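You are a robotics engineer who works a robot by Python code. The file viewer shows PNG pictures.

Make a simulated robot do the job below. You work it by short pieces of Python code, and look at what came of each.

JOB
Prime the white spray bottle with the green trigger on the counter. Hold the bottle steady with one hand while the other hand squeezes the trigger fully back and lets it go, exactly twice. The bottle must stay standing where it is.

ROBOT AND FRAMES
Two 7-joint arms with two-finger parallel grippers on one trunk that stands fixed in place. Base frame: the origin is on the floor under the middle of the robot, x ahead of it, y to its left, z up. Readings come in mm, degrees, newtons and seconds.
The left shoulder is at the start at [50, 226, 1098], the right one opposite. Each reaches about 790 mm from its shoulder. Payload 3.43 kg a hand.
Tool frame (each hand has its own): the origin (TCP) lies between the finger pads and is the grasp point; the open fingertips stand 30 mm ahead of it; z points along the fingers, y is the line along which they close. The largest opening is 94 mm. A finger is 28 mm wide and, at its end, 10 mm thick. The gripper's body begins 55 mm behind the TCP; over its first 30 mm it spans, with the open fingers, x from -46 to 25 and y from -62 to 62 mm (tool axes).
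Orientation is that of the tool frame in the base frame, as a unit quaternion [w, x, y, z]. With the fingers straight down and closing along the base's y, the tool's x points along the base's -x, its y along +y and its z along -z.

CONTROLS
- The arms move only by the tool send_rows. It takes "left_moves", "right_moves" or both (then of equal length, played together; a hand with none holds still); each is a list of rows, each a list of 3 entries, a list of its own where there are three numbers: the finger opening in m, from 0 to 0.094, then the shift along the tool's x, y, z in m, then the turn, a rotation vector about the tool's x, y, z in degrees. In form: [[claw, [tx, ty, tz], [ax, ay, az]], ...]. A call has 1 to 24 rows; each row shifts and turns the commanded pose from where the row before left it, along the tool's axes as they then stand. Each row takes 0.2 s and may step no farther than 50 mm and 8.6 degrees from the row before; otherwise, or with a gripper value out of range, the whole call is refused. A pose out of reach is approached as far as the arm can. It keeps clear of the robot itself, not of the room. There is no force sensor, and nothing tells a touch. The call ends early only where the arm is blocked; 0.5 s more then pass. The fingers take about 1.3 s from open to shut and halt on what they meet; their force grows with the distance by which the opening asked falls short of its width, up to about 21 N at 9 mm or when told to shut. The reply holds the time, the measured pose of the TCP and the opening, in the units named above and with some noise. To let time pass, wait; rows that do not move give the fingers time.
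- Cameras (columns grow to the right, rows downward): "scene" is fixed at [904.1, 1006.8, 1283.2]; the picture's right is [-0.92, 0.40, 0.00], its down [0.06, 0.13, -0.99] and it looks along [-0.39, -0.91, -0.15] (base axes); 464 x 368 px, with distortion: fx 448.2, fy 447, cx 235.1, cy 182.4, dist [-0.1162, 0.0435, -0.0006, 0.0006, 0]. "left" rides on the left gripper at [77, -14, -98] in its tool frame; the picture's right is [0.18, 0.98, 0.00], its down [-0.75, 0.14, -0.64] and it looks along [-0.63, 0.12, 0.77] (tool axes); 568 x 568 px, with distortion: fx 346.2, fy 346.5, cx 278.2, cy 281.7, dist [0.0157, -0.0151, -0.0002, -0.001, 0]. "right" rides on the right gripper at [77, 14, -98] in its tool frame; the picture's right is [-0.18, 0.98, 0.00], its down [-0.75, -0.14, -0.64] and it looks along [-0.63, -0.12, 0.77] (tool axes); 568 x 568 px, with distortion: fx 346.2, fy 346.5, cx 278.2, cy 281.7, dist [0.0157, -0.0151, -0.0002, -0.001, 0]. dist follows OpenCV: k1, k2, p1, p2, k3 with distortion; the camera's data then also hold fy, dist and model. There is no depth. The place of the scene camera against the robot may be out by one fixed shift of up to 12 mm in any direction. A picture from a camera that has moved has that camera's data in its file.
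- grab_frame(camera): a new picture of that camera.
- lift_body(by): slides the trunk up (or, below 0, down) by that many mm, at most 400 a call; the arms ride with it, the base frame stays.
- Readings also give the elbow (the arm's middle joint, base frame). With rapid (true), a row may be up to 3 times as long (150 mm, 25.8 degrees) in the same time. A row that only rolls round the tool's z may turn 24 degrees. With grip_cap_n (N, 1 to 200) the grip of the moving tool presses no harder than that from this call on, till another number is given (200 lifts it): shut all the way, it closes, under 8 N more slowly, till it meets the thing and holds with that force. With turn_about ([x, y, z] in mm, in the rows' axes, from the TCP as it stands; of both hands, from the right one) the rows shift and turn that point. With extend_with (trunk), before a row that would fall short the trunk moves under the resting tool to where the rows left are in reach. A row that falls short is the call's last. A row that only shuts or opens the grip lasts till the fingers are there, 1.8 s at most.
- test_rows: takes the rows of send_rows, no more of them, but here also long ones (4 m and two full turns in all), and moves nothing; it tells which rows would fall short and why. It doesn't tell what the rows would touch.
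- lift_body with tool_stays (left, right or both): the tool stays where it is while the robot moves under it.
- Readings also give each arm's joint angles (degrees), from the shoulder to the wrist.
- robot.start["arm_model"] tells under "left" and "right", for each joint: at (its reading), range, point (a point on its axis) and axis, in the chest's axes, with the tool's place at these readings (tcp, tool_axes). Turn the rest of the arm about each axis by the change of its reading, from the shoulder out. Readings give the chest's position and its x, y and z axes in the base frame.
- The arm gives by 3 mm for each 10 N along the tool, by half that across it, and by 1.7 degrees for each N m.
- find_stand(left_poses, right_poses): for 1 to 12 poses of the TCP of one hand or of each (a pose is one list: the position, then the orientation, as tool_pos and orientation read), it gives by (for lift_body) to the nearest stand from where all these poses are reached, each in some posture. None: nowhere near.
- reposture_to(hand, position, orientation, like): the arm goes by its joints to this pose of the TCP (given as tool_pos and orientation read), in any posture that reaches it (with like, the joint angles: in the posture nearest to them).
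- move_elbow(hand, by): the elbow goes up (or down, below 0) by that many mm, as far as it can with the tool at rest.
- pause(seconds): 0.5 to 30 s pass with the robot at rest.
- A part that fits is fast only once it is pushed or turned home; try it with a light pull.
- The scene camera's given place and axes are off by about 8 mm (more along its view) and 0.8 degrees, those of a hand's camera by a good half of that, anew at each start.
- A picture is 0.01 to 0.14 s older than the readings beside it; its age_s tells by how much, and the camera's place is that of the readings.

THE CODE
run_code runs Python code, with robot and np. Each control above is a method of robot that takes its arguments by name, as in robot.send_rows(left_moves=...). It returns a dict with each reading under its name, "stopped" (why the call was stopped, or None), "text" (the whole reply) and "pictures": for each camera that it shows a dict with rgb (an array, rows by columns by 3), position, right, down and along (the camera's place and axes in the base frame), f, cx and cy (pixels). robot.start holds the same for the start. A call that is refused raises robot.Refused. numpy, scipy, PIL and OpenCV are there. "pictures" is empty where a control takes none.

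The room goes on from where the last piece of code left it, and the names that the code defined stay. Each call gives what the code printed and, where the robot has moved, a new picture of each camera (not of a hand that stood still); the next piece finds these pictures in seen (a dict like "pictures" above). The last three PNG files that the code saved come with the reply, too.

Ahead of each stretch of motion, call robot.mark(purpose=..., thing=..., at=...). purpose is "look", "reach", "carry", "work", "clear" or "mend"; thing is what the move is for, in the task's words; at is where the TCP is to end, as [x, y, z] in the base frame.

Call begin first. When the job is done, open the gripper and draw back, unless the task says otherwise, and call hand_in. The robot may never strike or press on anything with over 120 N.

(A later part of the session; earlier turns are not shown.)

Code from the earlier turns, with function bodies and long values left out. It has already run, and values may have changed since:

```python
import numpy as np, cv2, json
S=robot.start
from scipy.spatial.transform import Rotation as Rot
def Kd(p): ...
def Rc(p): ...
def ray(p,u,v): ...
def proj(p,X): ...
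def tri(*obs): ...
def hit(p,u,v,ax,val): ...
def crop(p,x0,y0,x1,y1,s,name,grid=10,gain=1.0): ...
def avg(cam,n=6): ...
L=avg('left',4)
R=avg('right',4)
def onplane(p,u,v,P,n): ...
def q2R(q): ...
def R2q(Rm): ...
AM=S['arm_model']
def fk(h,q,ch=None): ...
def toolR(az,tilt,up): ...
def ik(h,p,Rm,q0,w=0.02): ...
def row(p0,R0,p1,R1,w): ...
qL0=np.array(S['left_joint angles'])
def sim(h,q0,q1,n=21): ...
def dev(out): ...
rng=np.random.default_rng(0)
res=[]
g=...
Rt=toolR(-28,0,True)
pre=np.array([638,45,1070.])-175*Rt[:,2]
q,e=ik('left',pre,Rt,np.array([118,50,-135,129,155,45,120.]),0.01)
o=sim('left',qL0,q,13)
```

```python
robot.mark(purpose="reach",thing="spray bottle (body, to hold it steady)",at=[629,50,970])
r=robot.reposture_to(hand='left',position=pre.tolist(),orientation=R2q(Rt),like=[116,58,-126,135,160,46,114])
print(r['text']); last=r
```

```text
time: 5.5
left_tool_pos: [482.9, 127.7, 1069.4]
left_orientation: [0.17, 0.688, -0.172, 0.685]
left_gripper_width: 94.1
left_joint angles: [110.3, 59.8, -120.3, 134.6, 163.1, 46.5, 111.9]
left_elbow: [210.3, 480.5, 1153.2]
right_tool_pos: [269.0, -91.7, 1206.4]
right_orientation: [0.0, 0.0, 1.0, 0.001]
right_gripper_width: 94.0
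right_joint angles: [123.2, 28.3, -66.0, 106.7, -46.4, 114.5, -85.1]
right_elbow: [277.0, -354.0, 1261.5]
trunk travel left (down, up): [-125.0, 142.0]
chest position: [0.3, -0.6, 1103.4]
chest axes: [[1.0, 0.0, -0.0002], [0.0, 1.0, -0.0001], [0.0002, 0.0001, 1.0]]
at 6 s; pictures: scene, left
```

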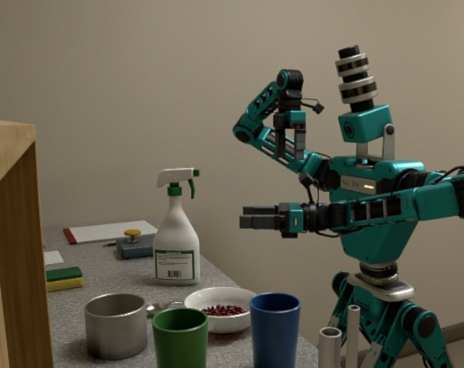

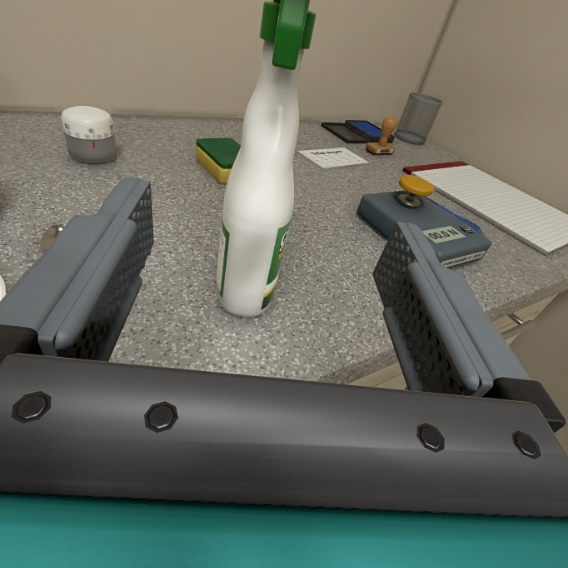

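```python
L1=avg('left',4); sc1=avg('scene',8); print({k:v for k,v in L1.items() if k!='rgb'})
crop(L1,240,0,340,110,9,'a.png',10,1.2)
crop(L1,195,180,315,330,7,'b.png',10,1.1)
crop(sc1,225,170,345,250,9,'c.png',10,1.5)
```

```text
{'position': array([ 403.7,  185.5, 1148.3]), 'right': array([-0.4603, -0.869 ,  0.1814]), 'down': array([-0.6361,  0.1803, -0.7503]), 'along': array([ 0.6193, -0.4608, -0.6358]), 'f': 346.2, 'cx': 278.2, 'cy': 281.7, 'fy': 346.5, 'dist': array([ 0.0157, -0.0151, -0.0002, -0.001 ,  0.    ]), 'model': 'radial', 'age_s': 0.019}
at 6 s; pictures: a.png, b.png, c.png
```

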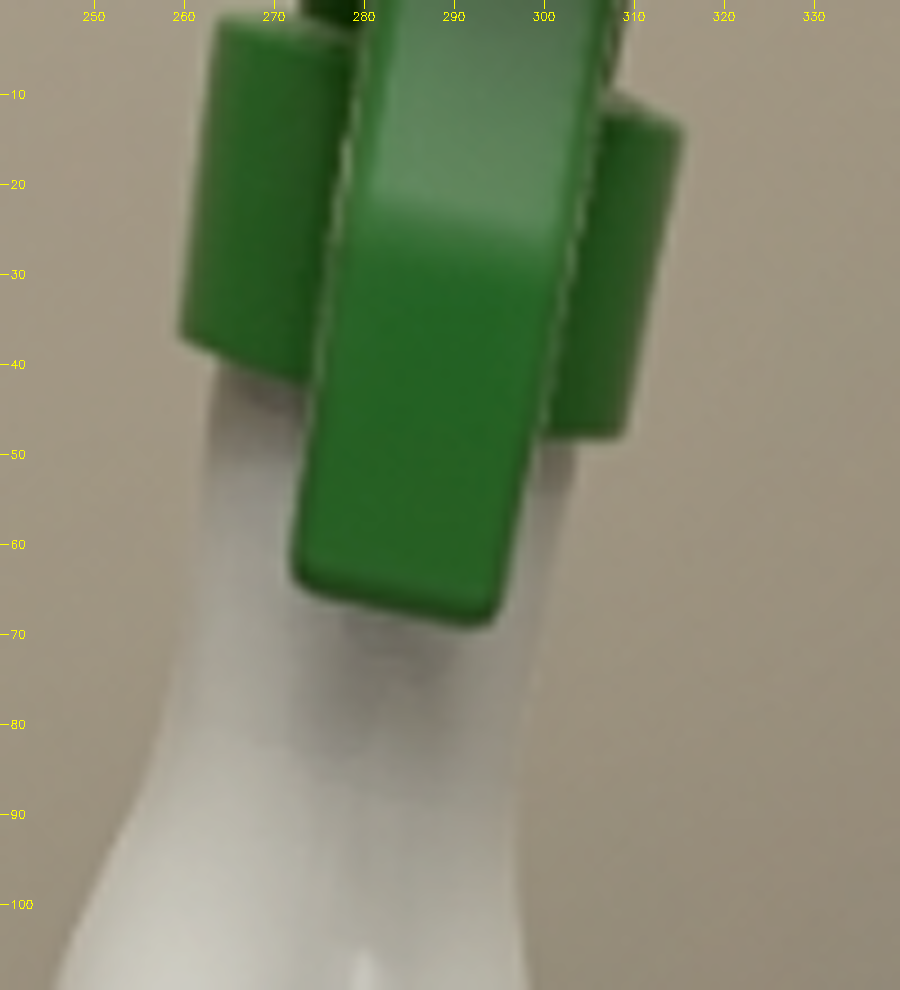

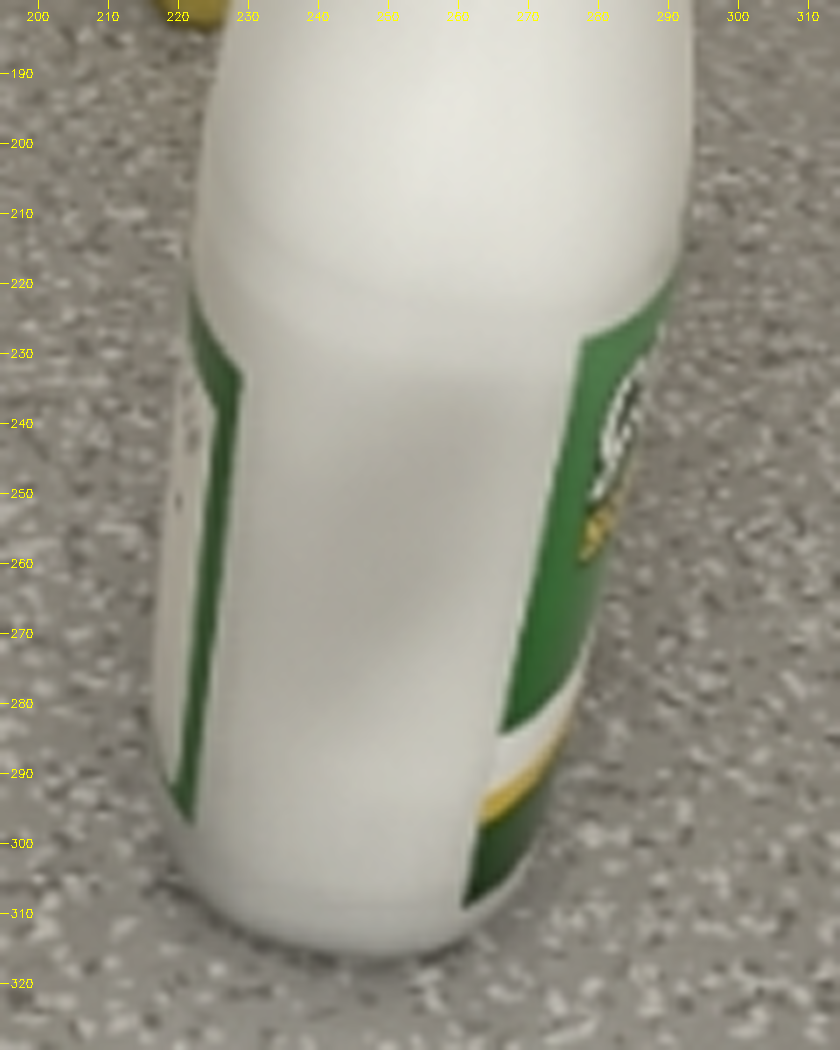

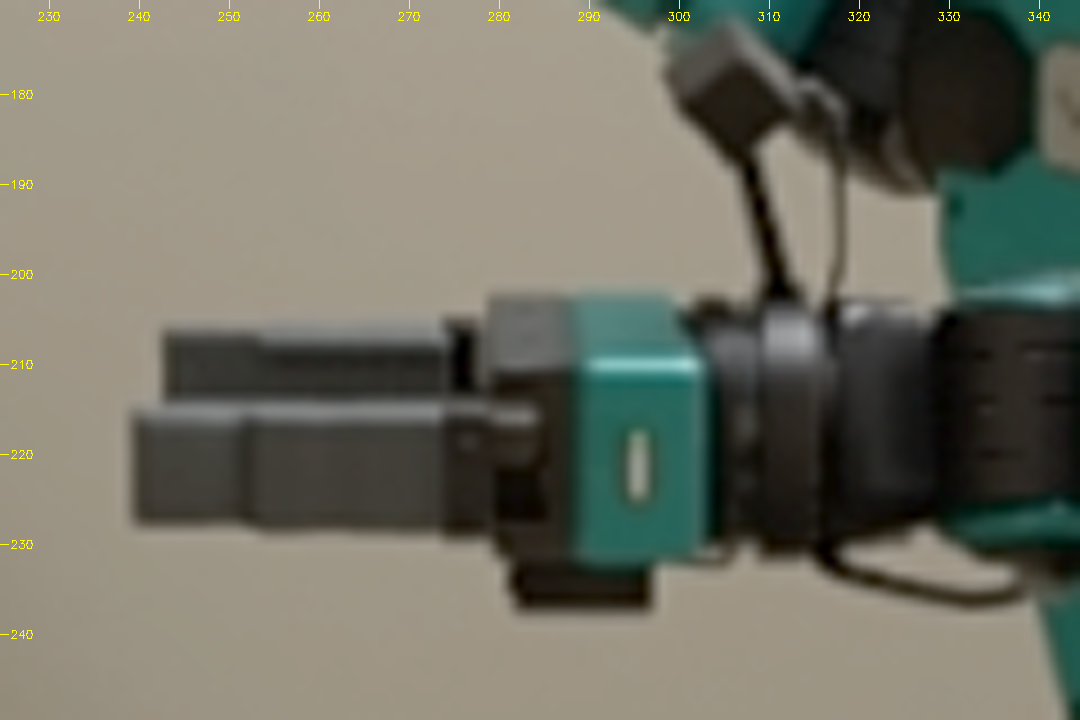

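```python
pL=np.array(last['left_tool_pos']);RL=q2R(last['left_orientation'])
print(RL.round(3))
for nm,t in [('near tip top outer',[14,-57,30]),('near tip bottom outer',[-14,-57,30]),('near tip top inner',[14,-47,30]),('far tip top outer',[14,57,30]),('far tip top inner',[14,47,30]),('cam',[77,-14,-98])]:
    X=pL+RL@t;print(nm,X.round(),proj(sc1,X).round(1),proj(L1,X).round(1))
print('collar bottom centre',tri((L1,284,42.5),(sc1,174,194.8)))
print('collar top centre',tri((L1,289.5,7.5),(sc1,174,186.8)))
print('trig tip',tri((L1,283,67),(sc1,192,198.6)))
print('trig knee',tri((L1,290.5,24),(sc1,194,189.5)))
print('label up',tri((L1,229,233),(sc1,193.3,249.6)),tri((L1,229,233),(L,143,305)))
print('label low',tri((L1,222,297.5),(sc1,194.2,278.8)),tri((L1,222,297.5),(L,155.8,271)))
print('front label low',tri((L1,260.5,309.5),(R,405,304.5)))
```

```text
[[ 0.003 -0.469  0.883]
 [-0.004 -0.883 -0.469]
 [ 1.    -0.002 -0.005]]
near tip top outer [ 536.  164. 1083.] [[236.6 212.5]] [[137.3 178.8]]
near tip bottom outer [ 536.  164. 1055.] [[236.7 225.5]] [[142.1 239.5]]
near tip top inner [ 531.  155. 1083.] [[237.  211.5]] [[164.  183.4]]
far tip top outer [ 483.   63. 1083.] [[240.3 202.3]] [[415.4 226.3]]
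far tip top inner [ 487.   72. 1083.] [[240.  203.1]] [[393.1 222.5]]
cam [ 403.  186. 1147.] [[297.4 180.4]] [[325.  -33.8]]
collar bottom centre (array([ 639.79786924,   51.53761687, 1116.10452053]), [5.9, 5.9])
collar top centre (array([ 639.14727919,   51.98082276, 1134.22205055]), [5.9, 5.9])
trig tip (array([ 604.17345863,   70.05496627, 1108.26413761]), [6.2, 6.2])
trig knee (array([ 599.47627308,   72.52670067, 1128.83973358]), [6.1, 6.1])
label up (array([610.99222056,  89.25361279, 994.30073504]), [4.5, 4.5]) (array([655.13188498,  64.05911089, 964.63592601]), [3.6, 3.6])
label low (array([610.68543382,  89.35898698, 925.14780189]), [4.3, 4.3]) (array([704.37098054,  42.61173012, 828.93601437]), [2.5, 2.5])
front label low (array([602.58328285,  49.76435388, 908.20786728]), [2.0, 2.0])
at 6 s; pictures: none, as the robot has not moved
```

```python
scc=dict(sc1);scc['cx']+=2.7;scc['cy']+=2.6
pts={'collar bottom':((284,42.5),(174,194.8)),'collar top':((289.5,7.5),(174,186.8)),'trig tip':((283,67),(192,198.6)),'knee':((290.5,24),(194,189.5)),'label up':((229,233),(193.3,249.6)),'label low':((222,297.5),(194.2,278.8))}
T={}
for k,(a,b) in pts.items():
    X,e=tri((L1,*a),(scc,*b));T[k]=X;print(k,X.round(1),e)
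d=T['trig tip']-T['collar bottom'];print('heading',np.degrees(np.arctan2(d[1],d[0])))
d=T['knee']-T['collar top'];print('heading',np.degrees(np.arctan2(d[1],d[0])))
for z in (905,910,915): print(z,hit(L1,246,315,2,z).round(),hit(scc,177,285,2,z).round())
# body silhouettes
for v,(ua,ub) in {220:(221.7,291.5),250:(218.5,283.5),280:(216,275.5)}.items():
    n=np.array([np.cos(np.radians(152)),np.sin(np.radians(152)),0])
    A=onplane(L1,ua,v-6,T['collar bottom'],n);B=onplane(L1,ub,v+6,T['collar bottom'],n);print(A.round(),B.round(),np.linalg.norm((A-B)[:2]).round(1),((A+B)/2).round())
crop(L1,20,160,560,460,2,'a.png',20,1.3)
```

```text
collar bottom [ 644.8   48.1 1118.6] [2.8, 2.8]
collar top [ 644.3   48.5 1136.9] [3.0, 3.0]
trig tip [ 608.9   66.7 1110.7] [2.9, 2.9]
knee [ 604.5   69.1 1131.5] [3.1, 3.1]
label up [614.3  86.9 996.5] [0.5, 0.5]
label low [613.4  87.2 927.7] [0.1, 0.1]
heading 152.60862331085593
heading 152.69315174959928
905 [605.  64. 905.] [644.  53. 905.]
910 [601.  66. 910.] [648.  65. 910.]
915 [597.  69. 915.] [651.  78. 915.]
[659.  75. 986.] [629.  18. 986.] 64.3 [644.  47. 986.]
[659.  75. 953.] [629.  19. 951.] 64.1 [644.  47. 952.]
[659.  75. 916.] [630.  20. 911.] 63.1 [644.  47. 913.]
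at 6 s; pictures: a.png
```

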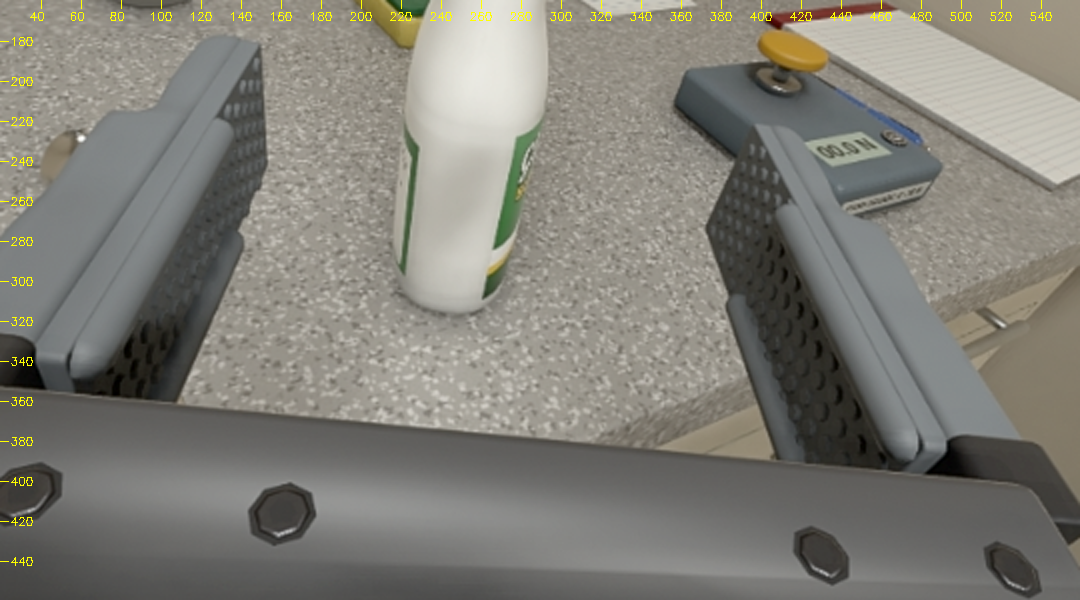

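```python
C=np.array([643.5,46.5,0.]);HEAD=152.6
nz=np.array([np.cos(np.radians(HEAD)),np.sin(np.radians(HEAD)),0]); av=np.array([nz[1],-nz[0],0]); Z=np.array([0,0,1.])
def B(n,a,z): return C+n*nz+a*av+z*Z
def prof(N,r=3):
    v=np.array([min(1,(i+1)/(r+1),(N-i)/(r+1)) for i in range(N)]);return np.cumsum(v)/v.sum()
def bez(cp,s):
    cp=[np.array(c,float) for c in cp]
    while len(cp)>1: cp=[a*(1-s)+b*s for a,b in zip(cp,cp[1:])]
    return cp[0]
def path(p0,R0,cps,R1,N,w,r=3,rot_end=1.0):
    rv=Rot.from_matrix(R0.T@R1).as_rotvec();rows=[];pp,Rp=p0,R0;poses=[]
    ws=w if hasattr(w,'__len__') else [w]*N
    for s,wi in zip(prof(N,r),ws):
        p=bez([p0]+list(cps),s);Rm=R0@Rot.from_rotvec(rv*min(1,s/rot_end)).as_matrix()
        rows.append(row(pp,Rp,p,Rm,float(wi)));pp,Rp=p,Rm;poses.append((p,Rm))
    return rows,poses
def pose(r,h): return np.array(r[h+'_tool_pos']),q2R(r[h+'_orientation'])
pL,RL=pose(last,'left');pR,RR=pose(last,'right')
RLg=toolR(HEAD-180,0,True);RRg=toolR(HEAD-90,0,True)
gL=B(12,0,975);preR=B(14,-95,1109)
print(av,gL,preR)
lr,lp=path(pL,RL,[B(120,0,985),gL],RLg,21,.094)
rr,rp=path(pR,RR,[B(30,-230,1140),preR],RRg,21,.094)
print(max(np.linalg.norm(x[2]) for x in rr),max(np.linalg.norm(x[1]) for x in rr))
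print(robot.test_rows(left_moves=lr,right_moves=rr)['text'])
q=np.array(last['right_joint angles']);ql=np.array(last['left_joint angles'])
for (p,Rm),(p2,R2) in list(zip(rp,lp))[::2]:
    q,e=ik('right',p,Rm,q);ql,e2=ik('left',p2,R2,ql);print(p.round(),q.round(),round(e,1),'|',p2.round(),ql.round(),round(e2,1))
```

```text
[0.46019978 0.88781539 0.        ] [632.84621538  52.02239742 975.        ] [ 587.35160505  -31.3996646  1109.        ]
7.601130102389033 0.026070231505791415
every row is in reach
[ 276.  -93. 1205.] [123.  29. -66. 105. -46. 115. -85.] 0.0 | [ 484.  127. 1067.] [ 111.   60. -121.  135.  164.   46.  112.] 0.0
[ 308.  -99. 1196.] [119.  33. -67. 102. -49. 111. -86.] 0.0 | [ 492.  123. 1056.] [ 109.   58. -120.  133.  161.   47.  113.] 0.0
[ 357. -106. 1182.] [112.  37. -68.  97. -51. 105. -86.] 0.0 | [ 506.  117. 1039.] [ 105.   55. -120.  129.  158.   48.  116.] 0.0
[ 401. -108. 1169.] [107.  40. -69.  91. -51.  98. -86.] 0.0 | [ 520.  110. 1025.] [ 102.   52. -120.  125.  155.   48.  118.] 0.0
[ 442. -107. 1157.] [101.  41. -69.  86. -50.  90. -84.] 0.0 | [ 535.  102. 1012.] [ 100.   49. -119.  121.  154.   48.  120.] 0.0
[ 478. -101. 1146.] [ 96.  42. -68.  83. -48.  81. -80.] 0.0 | [ 552.   94. 1001.] [  98.   46. -118.  116.  152.   48.  121.] 0.0
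[ 511.  -91. 1136.] [ 91.  43. -67.  82. -46.  69. -76.] 0.0 | [569.  85. 992.] [  96.   42. -118.  112.  151.   47.  123.] 0.0
[ 539.  -77. 1127.] [ 86.  43. -67.  84. -44.  56. -70.] 0.0 | [588.  75. 985.] [  94.   39. -117.  106.  150.   46.  125.] 0.0
[ 563.  -59. 1118.] [ 81.  42. -68.  86. -43.  40. -64.] 0.0 | [607.  65. 979.] [  93.   36. -116.  101.  150.   44.  126.] 0.0
[ 581.  -40. 1112.] [ 80.  41. -70.  89. -44.  25. -56.] 0.0 | [625.  56. 976.] [  92.   32. -115.   96.  149.   42.  128.] 0.0
[ 587.  -31. 1109.] [ 80.  40. -73.  90. -44.  17. -53.] 0.0 | [633.  52. 975.] [  91.   31. -115.   93.  149.   41.  128.] 0.0
at 6 s; pictures: scene
```

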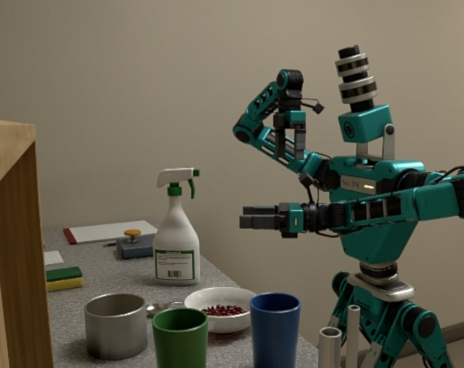

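```python
robot.mark(purpose="reach",thing="spray bottle (left hand to its body, right hand toward the trigger)",at=gL.round().tolist())
r=robot.send_rows(left_moves=lr,right_moves=rr);print(r['text']);last=r
cmd={'left':(gL.copy(),RLg),'right':(preR.copy(),RRg)}
```

```text
time: 10.1
left_tool_pos: [633.5, 50.6, 976.3]
left_orientation: [0.169, 0.685, -0.169, 0.688]
left_gripper_width: 94.1
left_joint angles: [88.8, 31.0, -113.1, 92.1, 147.2, 40.9, 128.0]
left_elbow: [320.4, 367.1, 1092.7]
right_tool_pos: [586.8, -31.5, 1107.6]
right_orientation: [-0.367, 0.604, 0.369, 0.603]
right_gripper_width: 94.0
right_joint angles: [80.0, 39.9, -75.3, 90.0, -37.4, 16.4, -59.4]
right_elbow: [290.1, -408.0, 1068.7]
left joints allow a turn about the tool's z of: [330.0, -100.0]
right joints allow a turn about the tool's z of: [310.0, -140.0]
trunk travel left (down, up): [-131.0, 136.0]
chest position: [0.4, -1.4, 1106.5]
chest axes: [[1.0, 0.0, 0.0], [0.0, 1.0, 0.0], [0.0, 0.0, 1.0]]
at 10 s; pictures: scene, right, left
```

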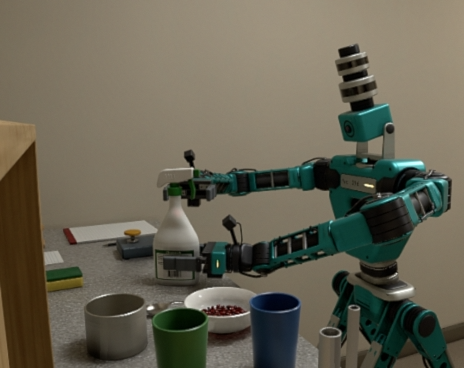

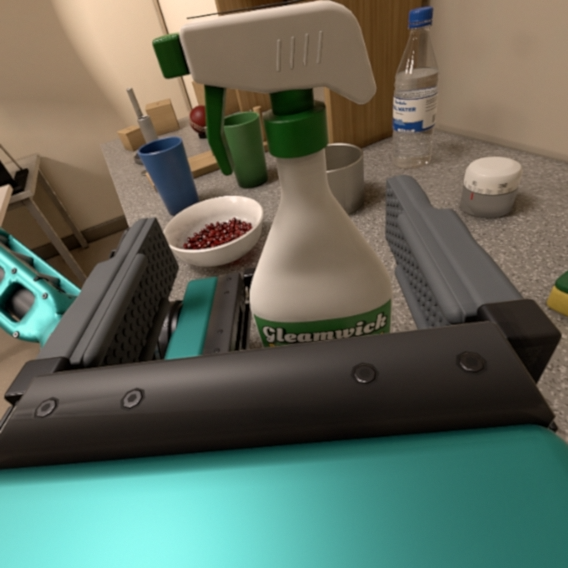

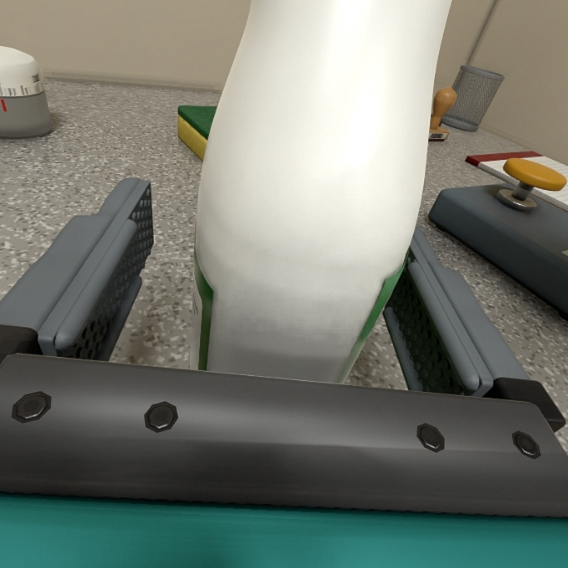

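```python
L2=avg('left',3);R2=avg('right',4);sc2=avg('scene',6)
crop(L2,130,150,470,400,4,'a.png',20,1.0)
crop(R2,140,0,400,220,5,'b.png',10,1.3)
crop(sc2,140,140,260,295,7,'c.png',10,1.4)
```

```text
at 10 s; pictures: a.png, b.png, c.png
```

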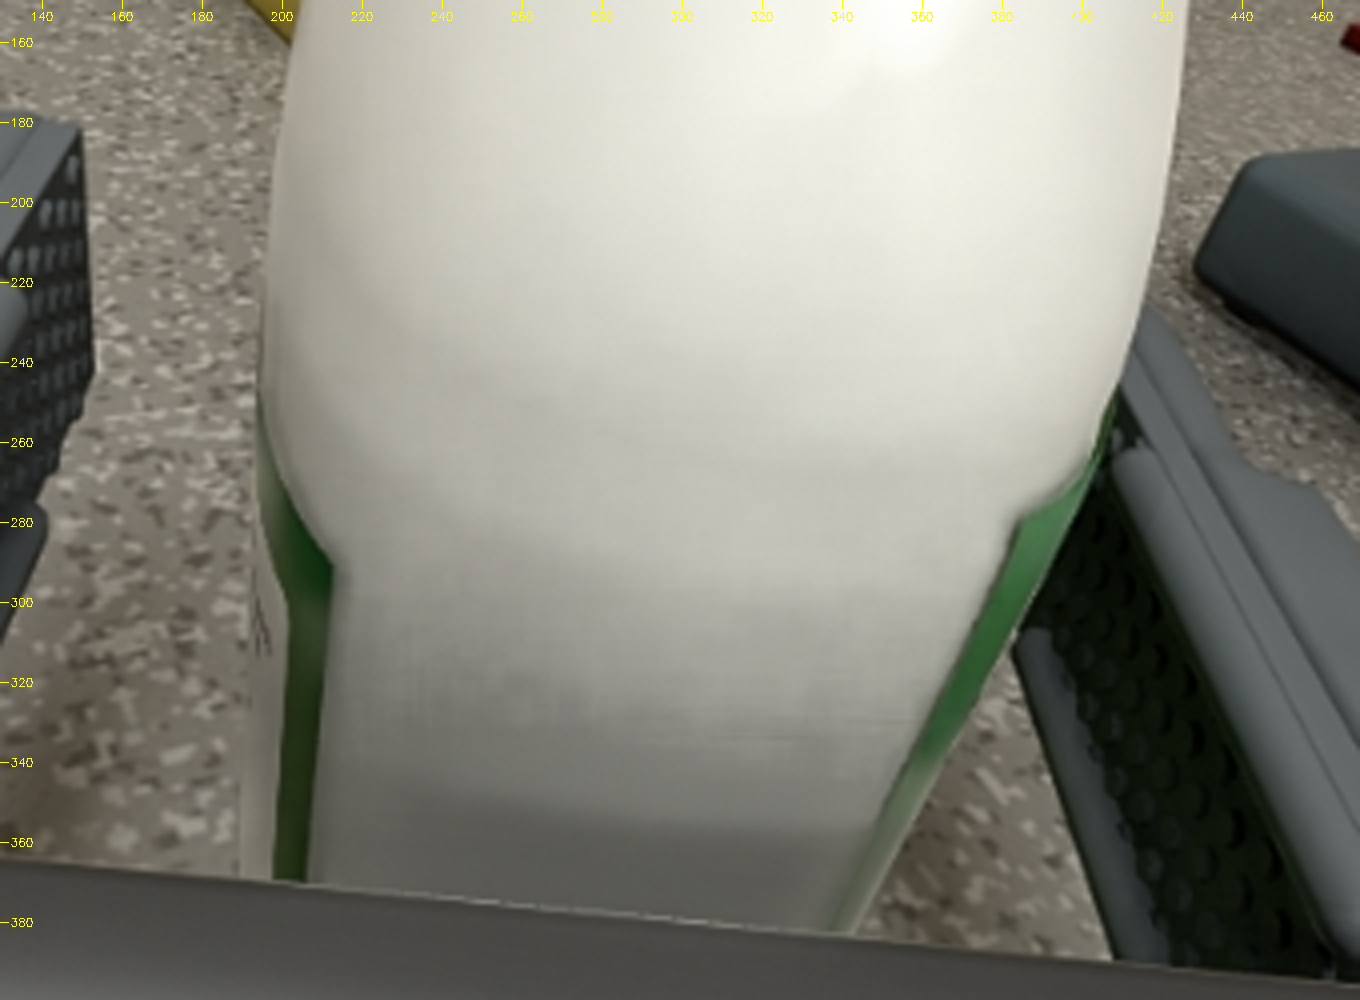

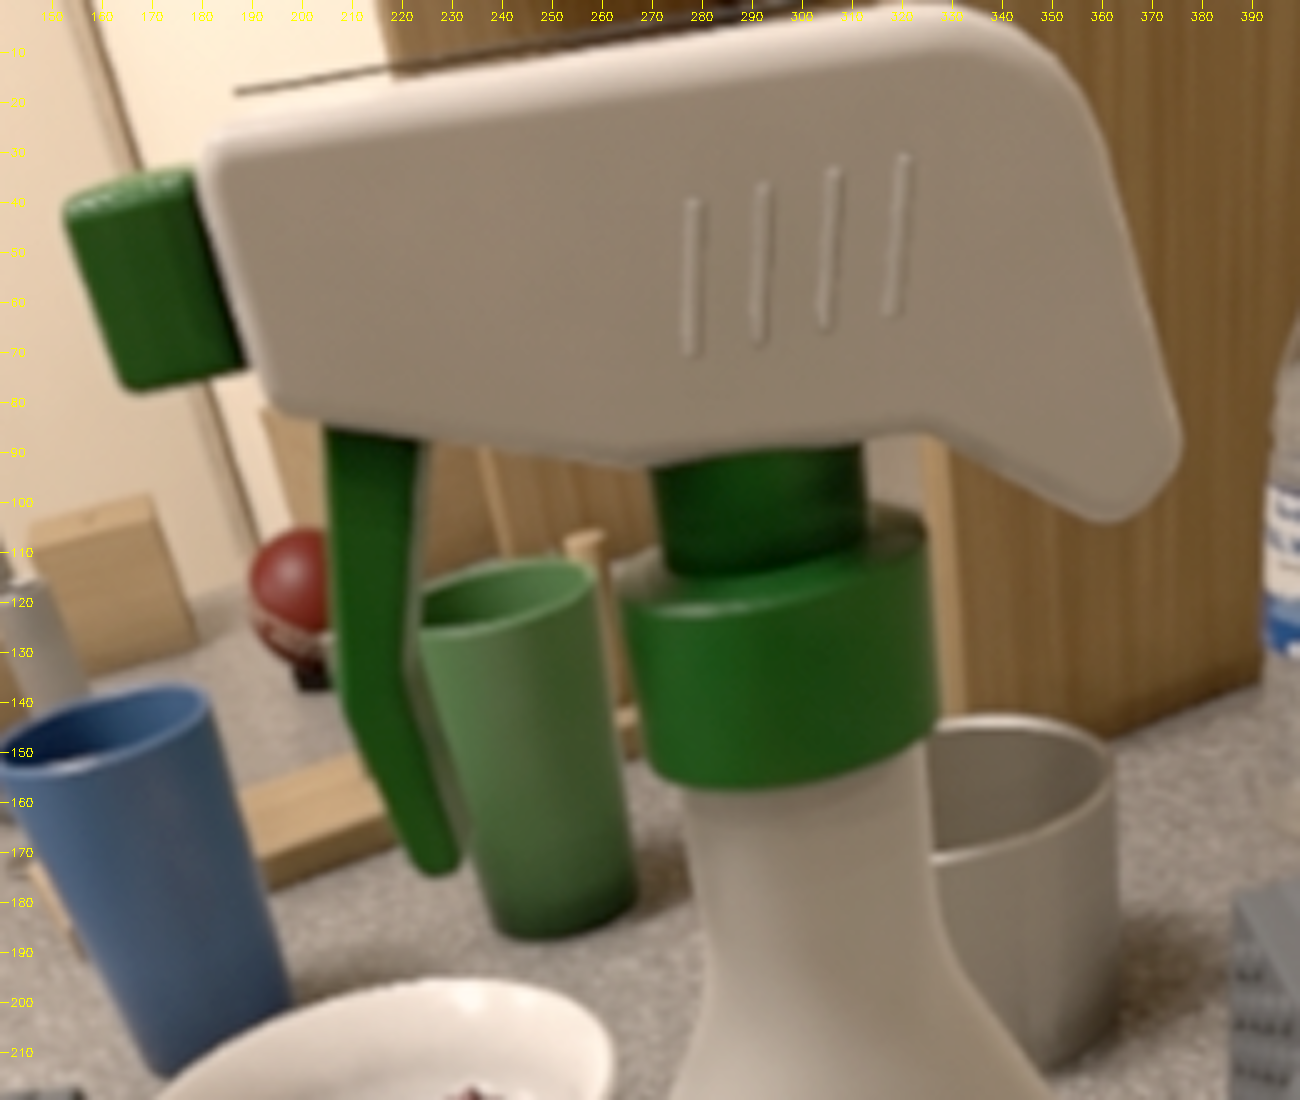

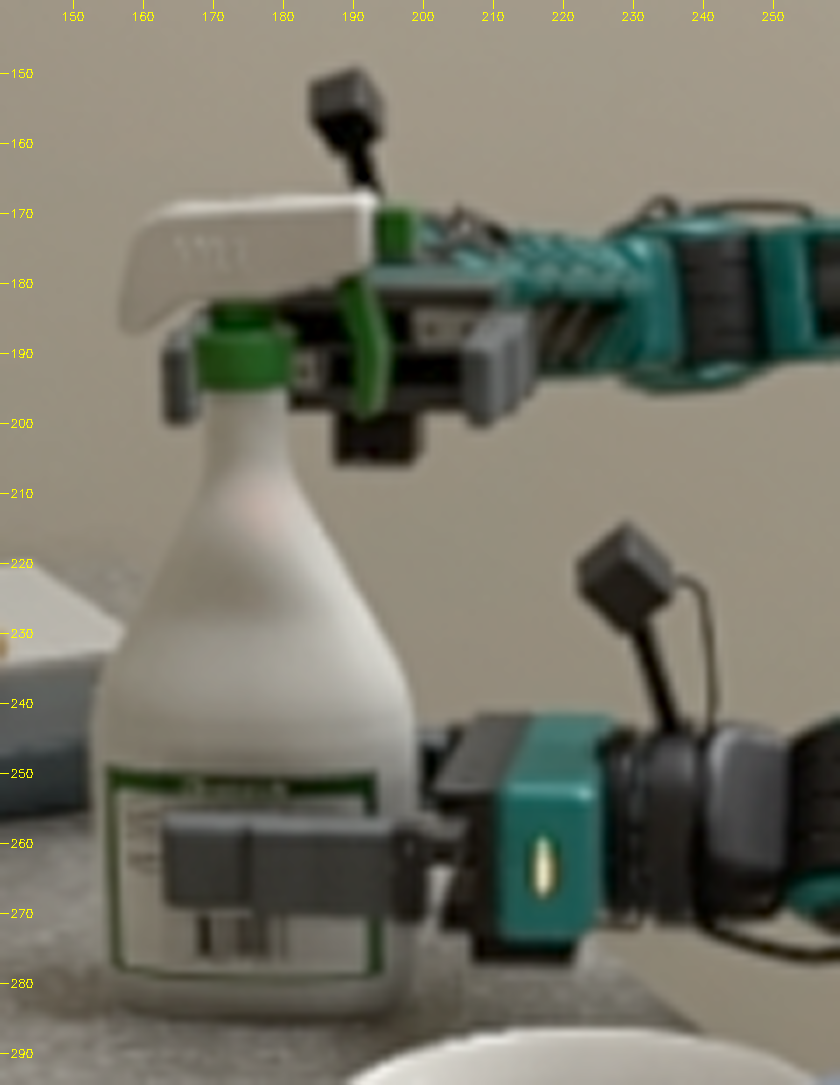

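```python
pL,RL=pose(last,'left');pR,RR=pose(last,'right')
def toB(X): d=X-C; return np.array([d@nz,d@av,d[2]])
print('L tcp',toB(pL).round(1),'R tcp',toB(pR).round(1))
for zt in (5,15,25):
    A=RL.T@(onplane(L2,192,320,pL+RL[:,2]*zt,RL[:,2])-pL);Bq=RL.T@(onplane(L2,378,320,pL+RL[:,2]*zt,RL[:,2])-pL);print(zt,A.round(1),Bq.round(1),'mid',((A[1]+Bq[1])/2).round(1),'w',(Bq[1]-A[1]).round(1))
print('finger tips',[ (RL.T@(onplane(L1,u,v,pose(r,'left')[0]*0+np.array([482.9,127.7,1069.4])+RL[:,2]*30,RL[:,2])-np.array([482.9,127.7,1069.4]))).round(1) for u,v in [(150,181),(397,223),(153,242),(373,274)]])
print('label corner tri',toB(tri((L1,229,233),(L2,213,291))[0]).round(1),toB(tri((L1,277.7,228.3),(L2,384,279.5))[0]).round(1))
print('collar bottom',[np.round(x,1) for x in (toB(tri((L1,284,42.5),(R2,298.5,147.5))[0]),tri((L1,284,42.5),(R2,298.5,147.5))[1])])
print('trig tip',[np.round(x,1) for x in (toB(tri((L1,283,67),(R2,228.5,171))[0]),tri((L1,283,67),(R2,228.5,171))[1])])
for nm,u,v,a in [('collar back top',324.5,106,0),('collar back bot',327.5,143,0),('collar front top',263.7,117,0),('collar front bot',269.5,151,0),('neck back',325,170,0),('neck front',279.5,180,0),('tail low',361,104,-10),('tail back',376,88,-10),('trig top f',204.5,85,-6),('trig top b',223,88,-6),('knee f',208.5,142,-6),('knee b',220.5,136,-6),('tip f',222.5,172,-6),('tip b',231.5,171,-6),('tip',227,175,-6),('nozzle',164,77,-7)]:
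    print(nm,toB(onplane(R2,u,v,C+a*av,av)).round(1))
print('R finger tips',[(RR.T@(onplane(R2,u,v,pR+RR[:,2]*30,RR[:,2])-pR)).round(1) for u,v in [(156,218),(387,178),(179,267),(386,238)]])
crop(R2,110,160,450,330,4,'a.png',20,1.4)
```

```text
L tcp [ 10.8  -1.  976.3] R tcp [  14.4  -95.3 1107.6]
5 [-36.7 -29.6   5. ] [-21.6  49.5   5. ] mid 9.9 w 79.1
15 [-47.6 -31.2  15. ] [-31.   55.5  15. ] mid 12.1 w 86.7
25 [-58.5 -32.8  25. ] [-40.4  61.4  25. ] mid 14.3 w 94.2
finger tips [array([ 14., -52.,  30.]), array([13.7, 49. , 30. ]), array([-14.6, -52.2,  30. ]), array([-14.5,  48.9,  30. ])]
label corner tri [  54.8   19.4 1003.2] [  65.8  -12.  1020.6]
collar bottom [array([   0.9,    0.9, 1119.5]), array([2.2, 2.2])]
trig tip [array([  42.2,    1.2, 1112.7]), array([1.3, 1.3])]
collar back top [ -14.8    0.  1135.5]
collar back bot [ -14.6    0.  1117. ]
collar front top [  16.5    0.  1136. ]
collar front bot [  17.    -0.  1118.6]
neck back [ -11.8   -0.  1102.4]
neck front [  14.7   -0.  1101.3]
tail low [ -31.2  -10.  1135.7]
tail back [ -38.3  -10.  1141.3]
trig top f [  40.5   -6.  1156.4]
trig top b [  32.2   -6.  1153.6]
knee f [  46.8   -6.  1130.9]
knee b [  39.8   -6.  1132.7]
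tip f [  44.3   -6.  1114.1]
tip b [  39.2   -6.  1113.7]
tip [  42.3   -6.  1112. ]
nozzle [  57.7   -7.  1163. ]
R finger tips [array([ 15.1, -47.7,  30. ]), array([15.2, 45.4, 30. ]), array([-10.6, -47.7,  30. ]), array([-12.1,  45.4,  30. ])]
at 10 s; pictures: a.png
```

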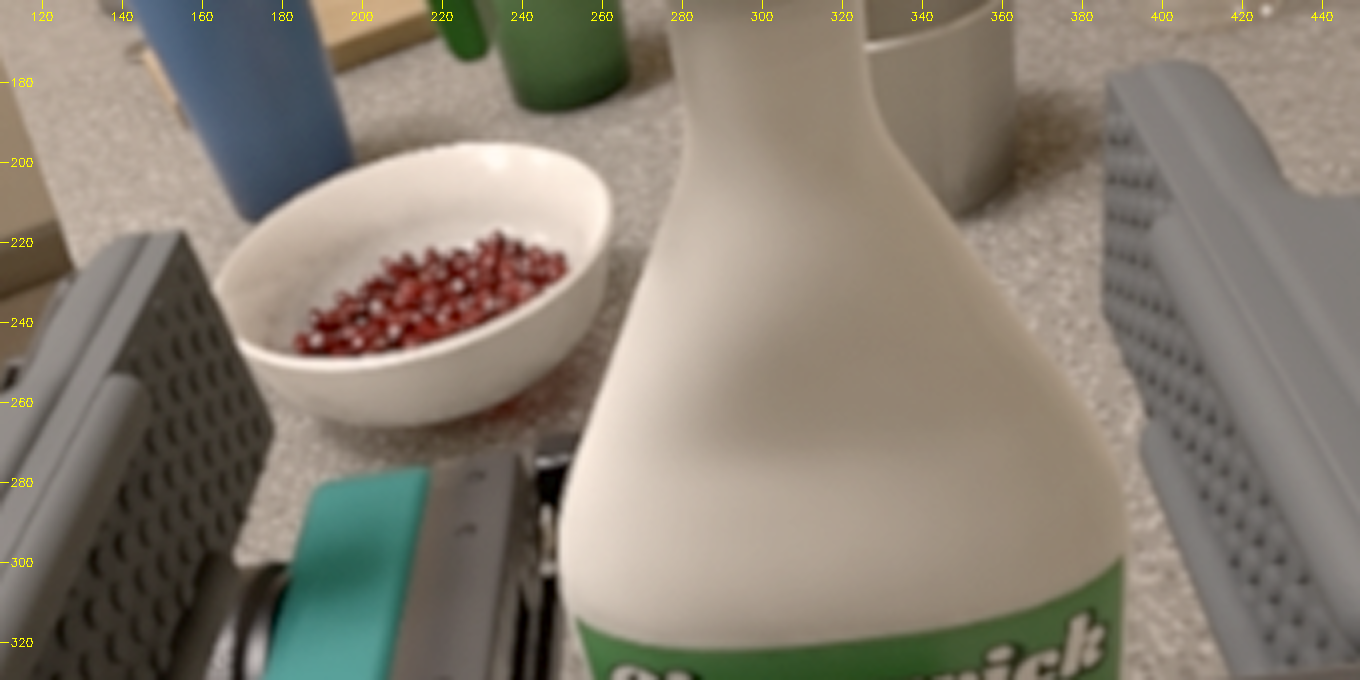

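```python
N=10
wl=[.084,.074,.066,.060,.054,.046,0,0,0,0]
lr=[[wl[i],[0,.00175 if i<2 else 0,0],[0,0,0]] for i in range(N)]
gR=B(14,-4,1108)
rr,_=path(pR,RR,[gR],RRg,N,[.094]*6+[.088,.082,.078,.074])
robot.mark(purpose="reach",thing="spray bottle (left hand grips the body, right fingers go round trigger and collar)",at=gR.round().tolist())
r=robot.send_rows(left_moves=lr,right_moves=rr);print(r['text']);last=r
print(toB(pose(r,'left')[0]).round(1),toB(pose(r,'right')[0]).round(1))
sc3=avg('scene',6);R3=avg('right',3)
crop(sc3,140,140,260,295,7,'c.png',10,1.4)
crop(R3,120,0,500,380,3,'b.png',20,1.3)
```

```text
time: 12.4
left_tool_pos: [630.4, 48.3, 975.1]
left_orientation: [0.17, 0.686, -0.164, 0.688]
left_gripper_width: 60.3
left_joint angles: [91.1, 30.4, -114.9, 93.2, 149.1, 42.2, 128.7]
left_elbow: [322.3, 363.4, 1094.8]
right_tool_pos: [629.6, 49.8, 1109.2]
right_orientation: [-0.366, 0.604, 0.369, 0.604]
right_gripper_width: 73.6
right_joint angles: [83.5, 23.0, -77.1, 73.3, -39.2, 16.0, -58.8]
right_elbow: [335.9, -326.3, 1073.9]
left joints allow a turn about the tool's z of: [330.0, -100.0]
right joints allow a turn about the tool's z of: [310.0, -130.0]
trunk travel left (down, up): [-131.0, 136.0]
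chest position: [-0.7, 0.7, 1099.0]
chest axes: [[1.0, 0.0, 0.0], [0.0, 1.0, -0.0001], [0.0, 0.0001, 1.0]]
[ 12.5  -4.4 975.1] [  13.9   -3.5 1109.2]
at 12 s; pictures: scene, right, left, c.png, b.png
```

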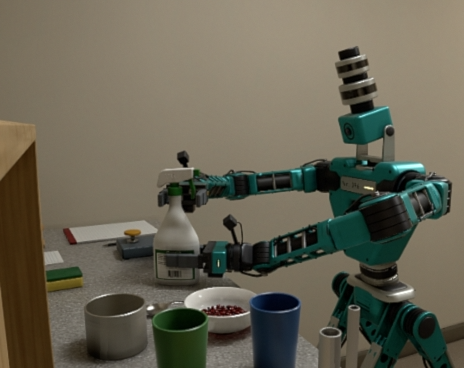

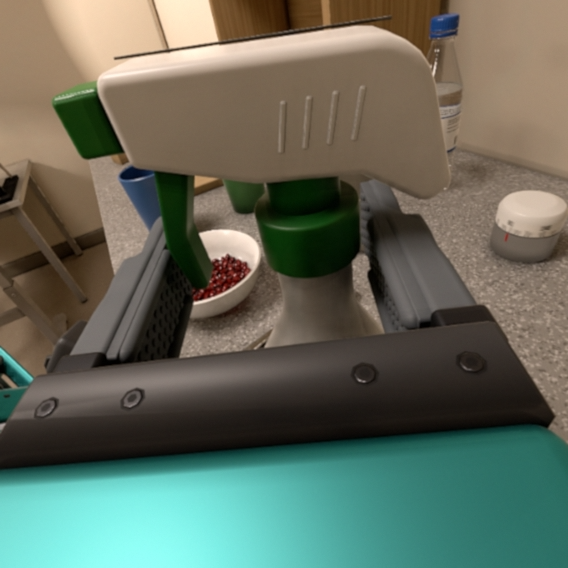

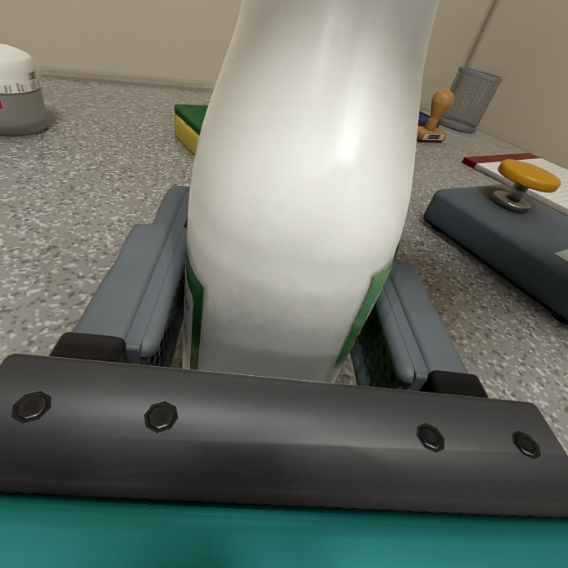

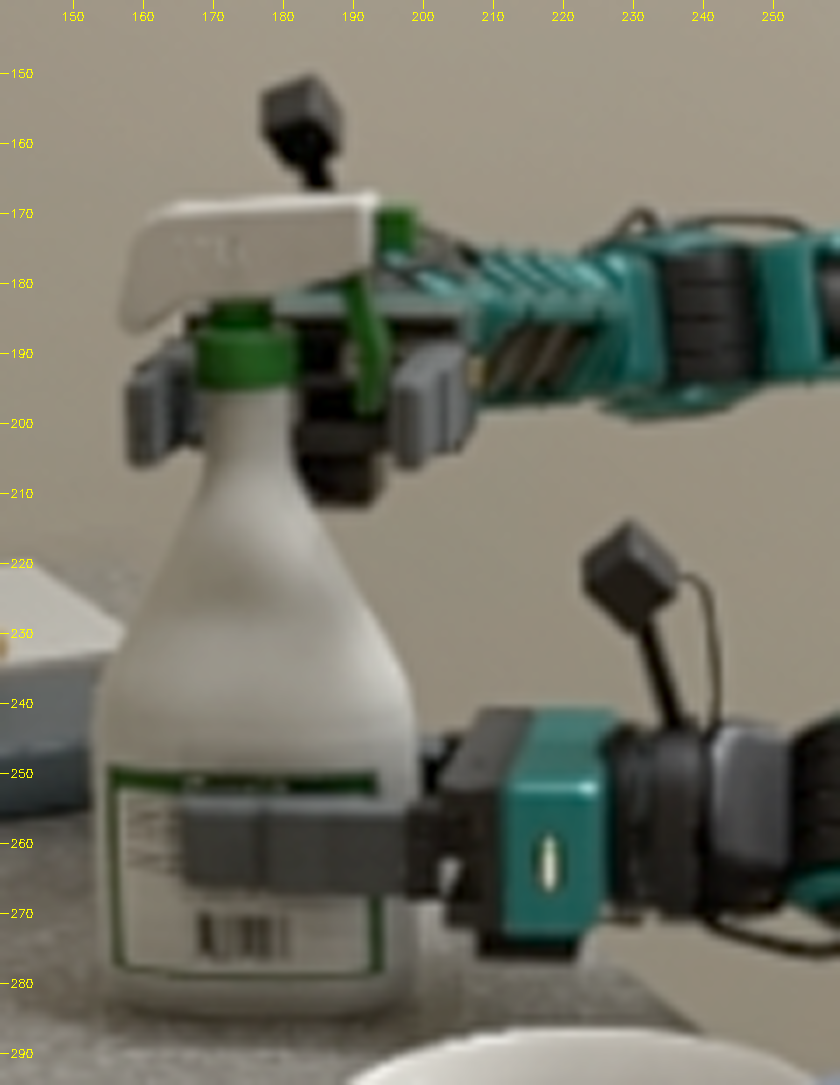

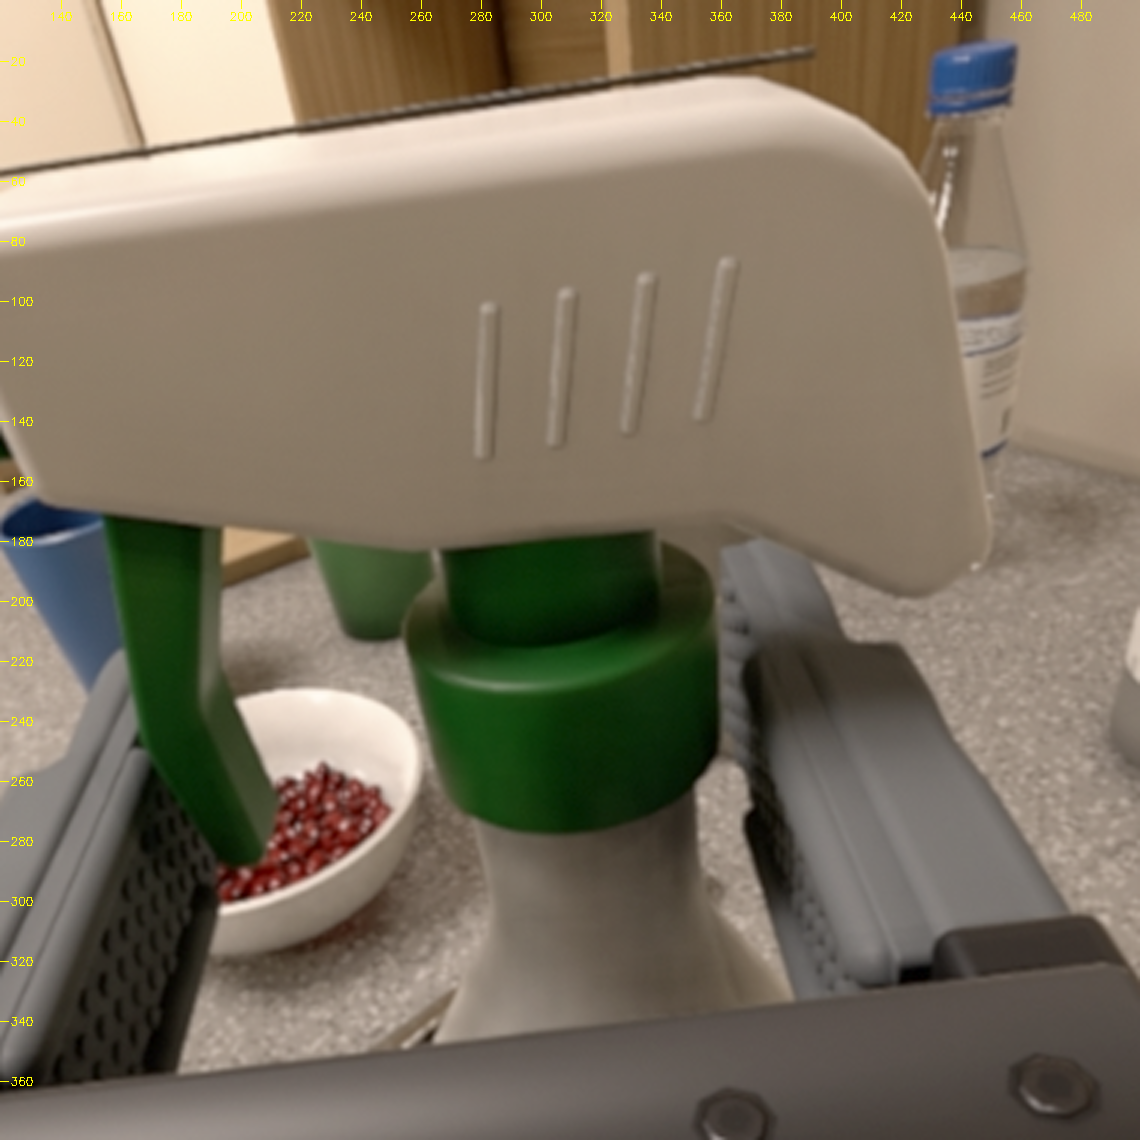

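```python
pR,RR=pose(last,'right')
def toT(X): return RR.T@(X-pR)
for nm,a,b in [('rib1 top',(278.3,39.5),(282.3,101)),('rib4 bot',(317.5,62.5),(353.5,139.5)),('tail',(361,104),(425,198.5)),('tip',(227,174.5),(201,287)),('knee b',(220.5,136),(185.5,236))]:
    X,e=tri((R2,*a),(R3,*b));print(nm,toB(X).round(1),toT(X).round(1),e)
for nm,u,v,a in [('collar back top',357.5,197,0),('collar back bot',359,245,0),('collar front top',254.5,212,0),('collar front bot',269,260,0),('knee f',166.5,245,-6),('tip f',193,282,-6),('tip b',207,283,-6),('tip',201,288,-6)]:
    print(nm,toT(onplane(R3,u,v,pR+RR[:,2]*(a+0),RR[:,2])).round(1))
```

```text
rib1 top [   3.   -10.3 1167.7] [58.5 11.1 -6.9] [0.1, 0.1]
rib4 bot [ -12.6  -13.8 1156.9] [ 47.6  26.7 -10.5] [0.1, 0.1]
tail [ -31.2  -13.2 1136.9] [27.5 45.1 -9.8] [0.6, 0.6]
tip [  42.    -8.  1113.1] [  4.  -28.1  -4.6] [0.2, 0.2]
knee b [  40.4   -6.1 1133.1] [ 24.  -26.4  -2.6] [0.7, 0.7]
collar back top [26.5 28.8 -0. ]
collar back bot [ 8.6 28.6 -0. ]
collar front top [27.3 -3.5 -0. ]
collar front bot [ 8.1 -2.8  0. ]
knee f [ 24.2 -32.7  -6. ]
tip f [  8.  -29.6  -6. ]
tip b [  6.6 -25.   -6. ]
tip [  4.8 -27.8  -6. ]
at 12 s; pictures: none, as the robot has not moved
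```

```python
def stroke(ws,sh,s0=0):
    rows=[];prev=s0
    for w,s in zip(ws,sh):
        rows.append([w/1000,[0,(s-prev)/1000,0],[0,0,0]]);prev=s
    return rows
ws=[68,62,58.5,55,51.5,48,44.5,41,37.5,34,30,30]
sh=[0,0,0,.7,2.1,3.6,5.1,6.6,7.7,8.2,8.2,8.2]
robot.mark(purpose="work",thing="trigger (first squeeze, fully back)",at=B(5.8,-3.5,1109).round().tolist())
r=robot.send_rows(right_moves=stroke(ws,sh));print(r['text']);last=r
print(toB(pose(r,'left')[0]).round(1),toB(pose(r,'right')[0]).round(1))
sc4=avg('scene',6);R4=avg('right',3)
crop(sc4,140,140,260,295,7,'c.png',10,1.4)
crop(R4,120,100,460,380,4,'b.png',20,1.5)
```

```text
time: 15.8
left_tool_pos: [630.9, 48.7, 975.3]
left_orientation: [0.169, 0.687, -0.165, 0.687]
left_gripper_width: 60.3
left_joint angles: [90.8, 30.3, -115.0, 92.9, 148.8, 42.1, 128.9]
left_elbow: [325.0, 361.8, 1097.8]
right_tool_pos: [636.7, 46.7, 1109.2]
right_orientation: [-0.366, 0.603, 0.365, 0.608]
right_gripper_width: 53.3
right_joint angles: [83.0, 22.4, -76.8, 71.4, -35.6, 16.4, -63.0]
right_elbow: [336.5, -323.8, 1071.7]
right joints allow a turn about the tool's z of: [310.0, -130.0]
trunk travel left (down, up): [-131.0, 136.0]
chest position: [0.2, -0.3, 1103.1]
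chest axes: [[1.0, 0.0, 0.0001], [0.0, 1.0, -0.0001], [-0.0001, 0.0001, 1.0]]
[ 12.2  -3.8 975.3] [   6.1   -3.  1109.2]
at 16 s; pictures: scene, right, left, c.png, b.png
```

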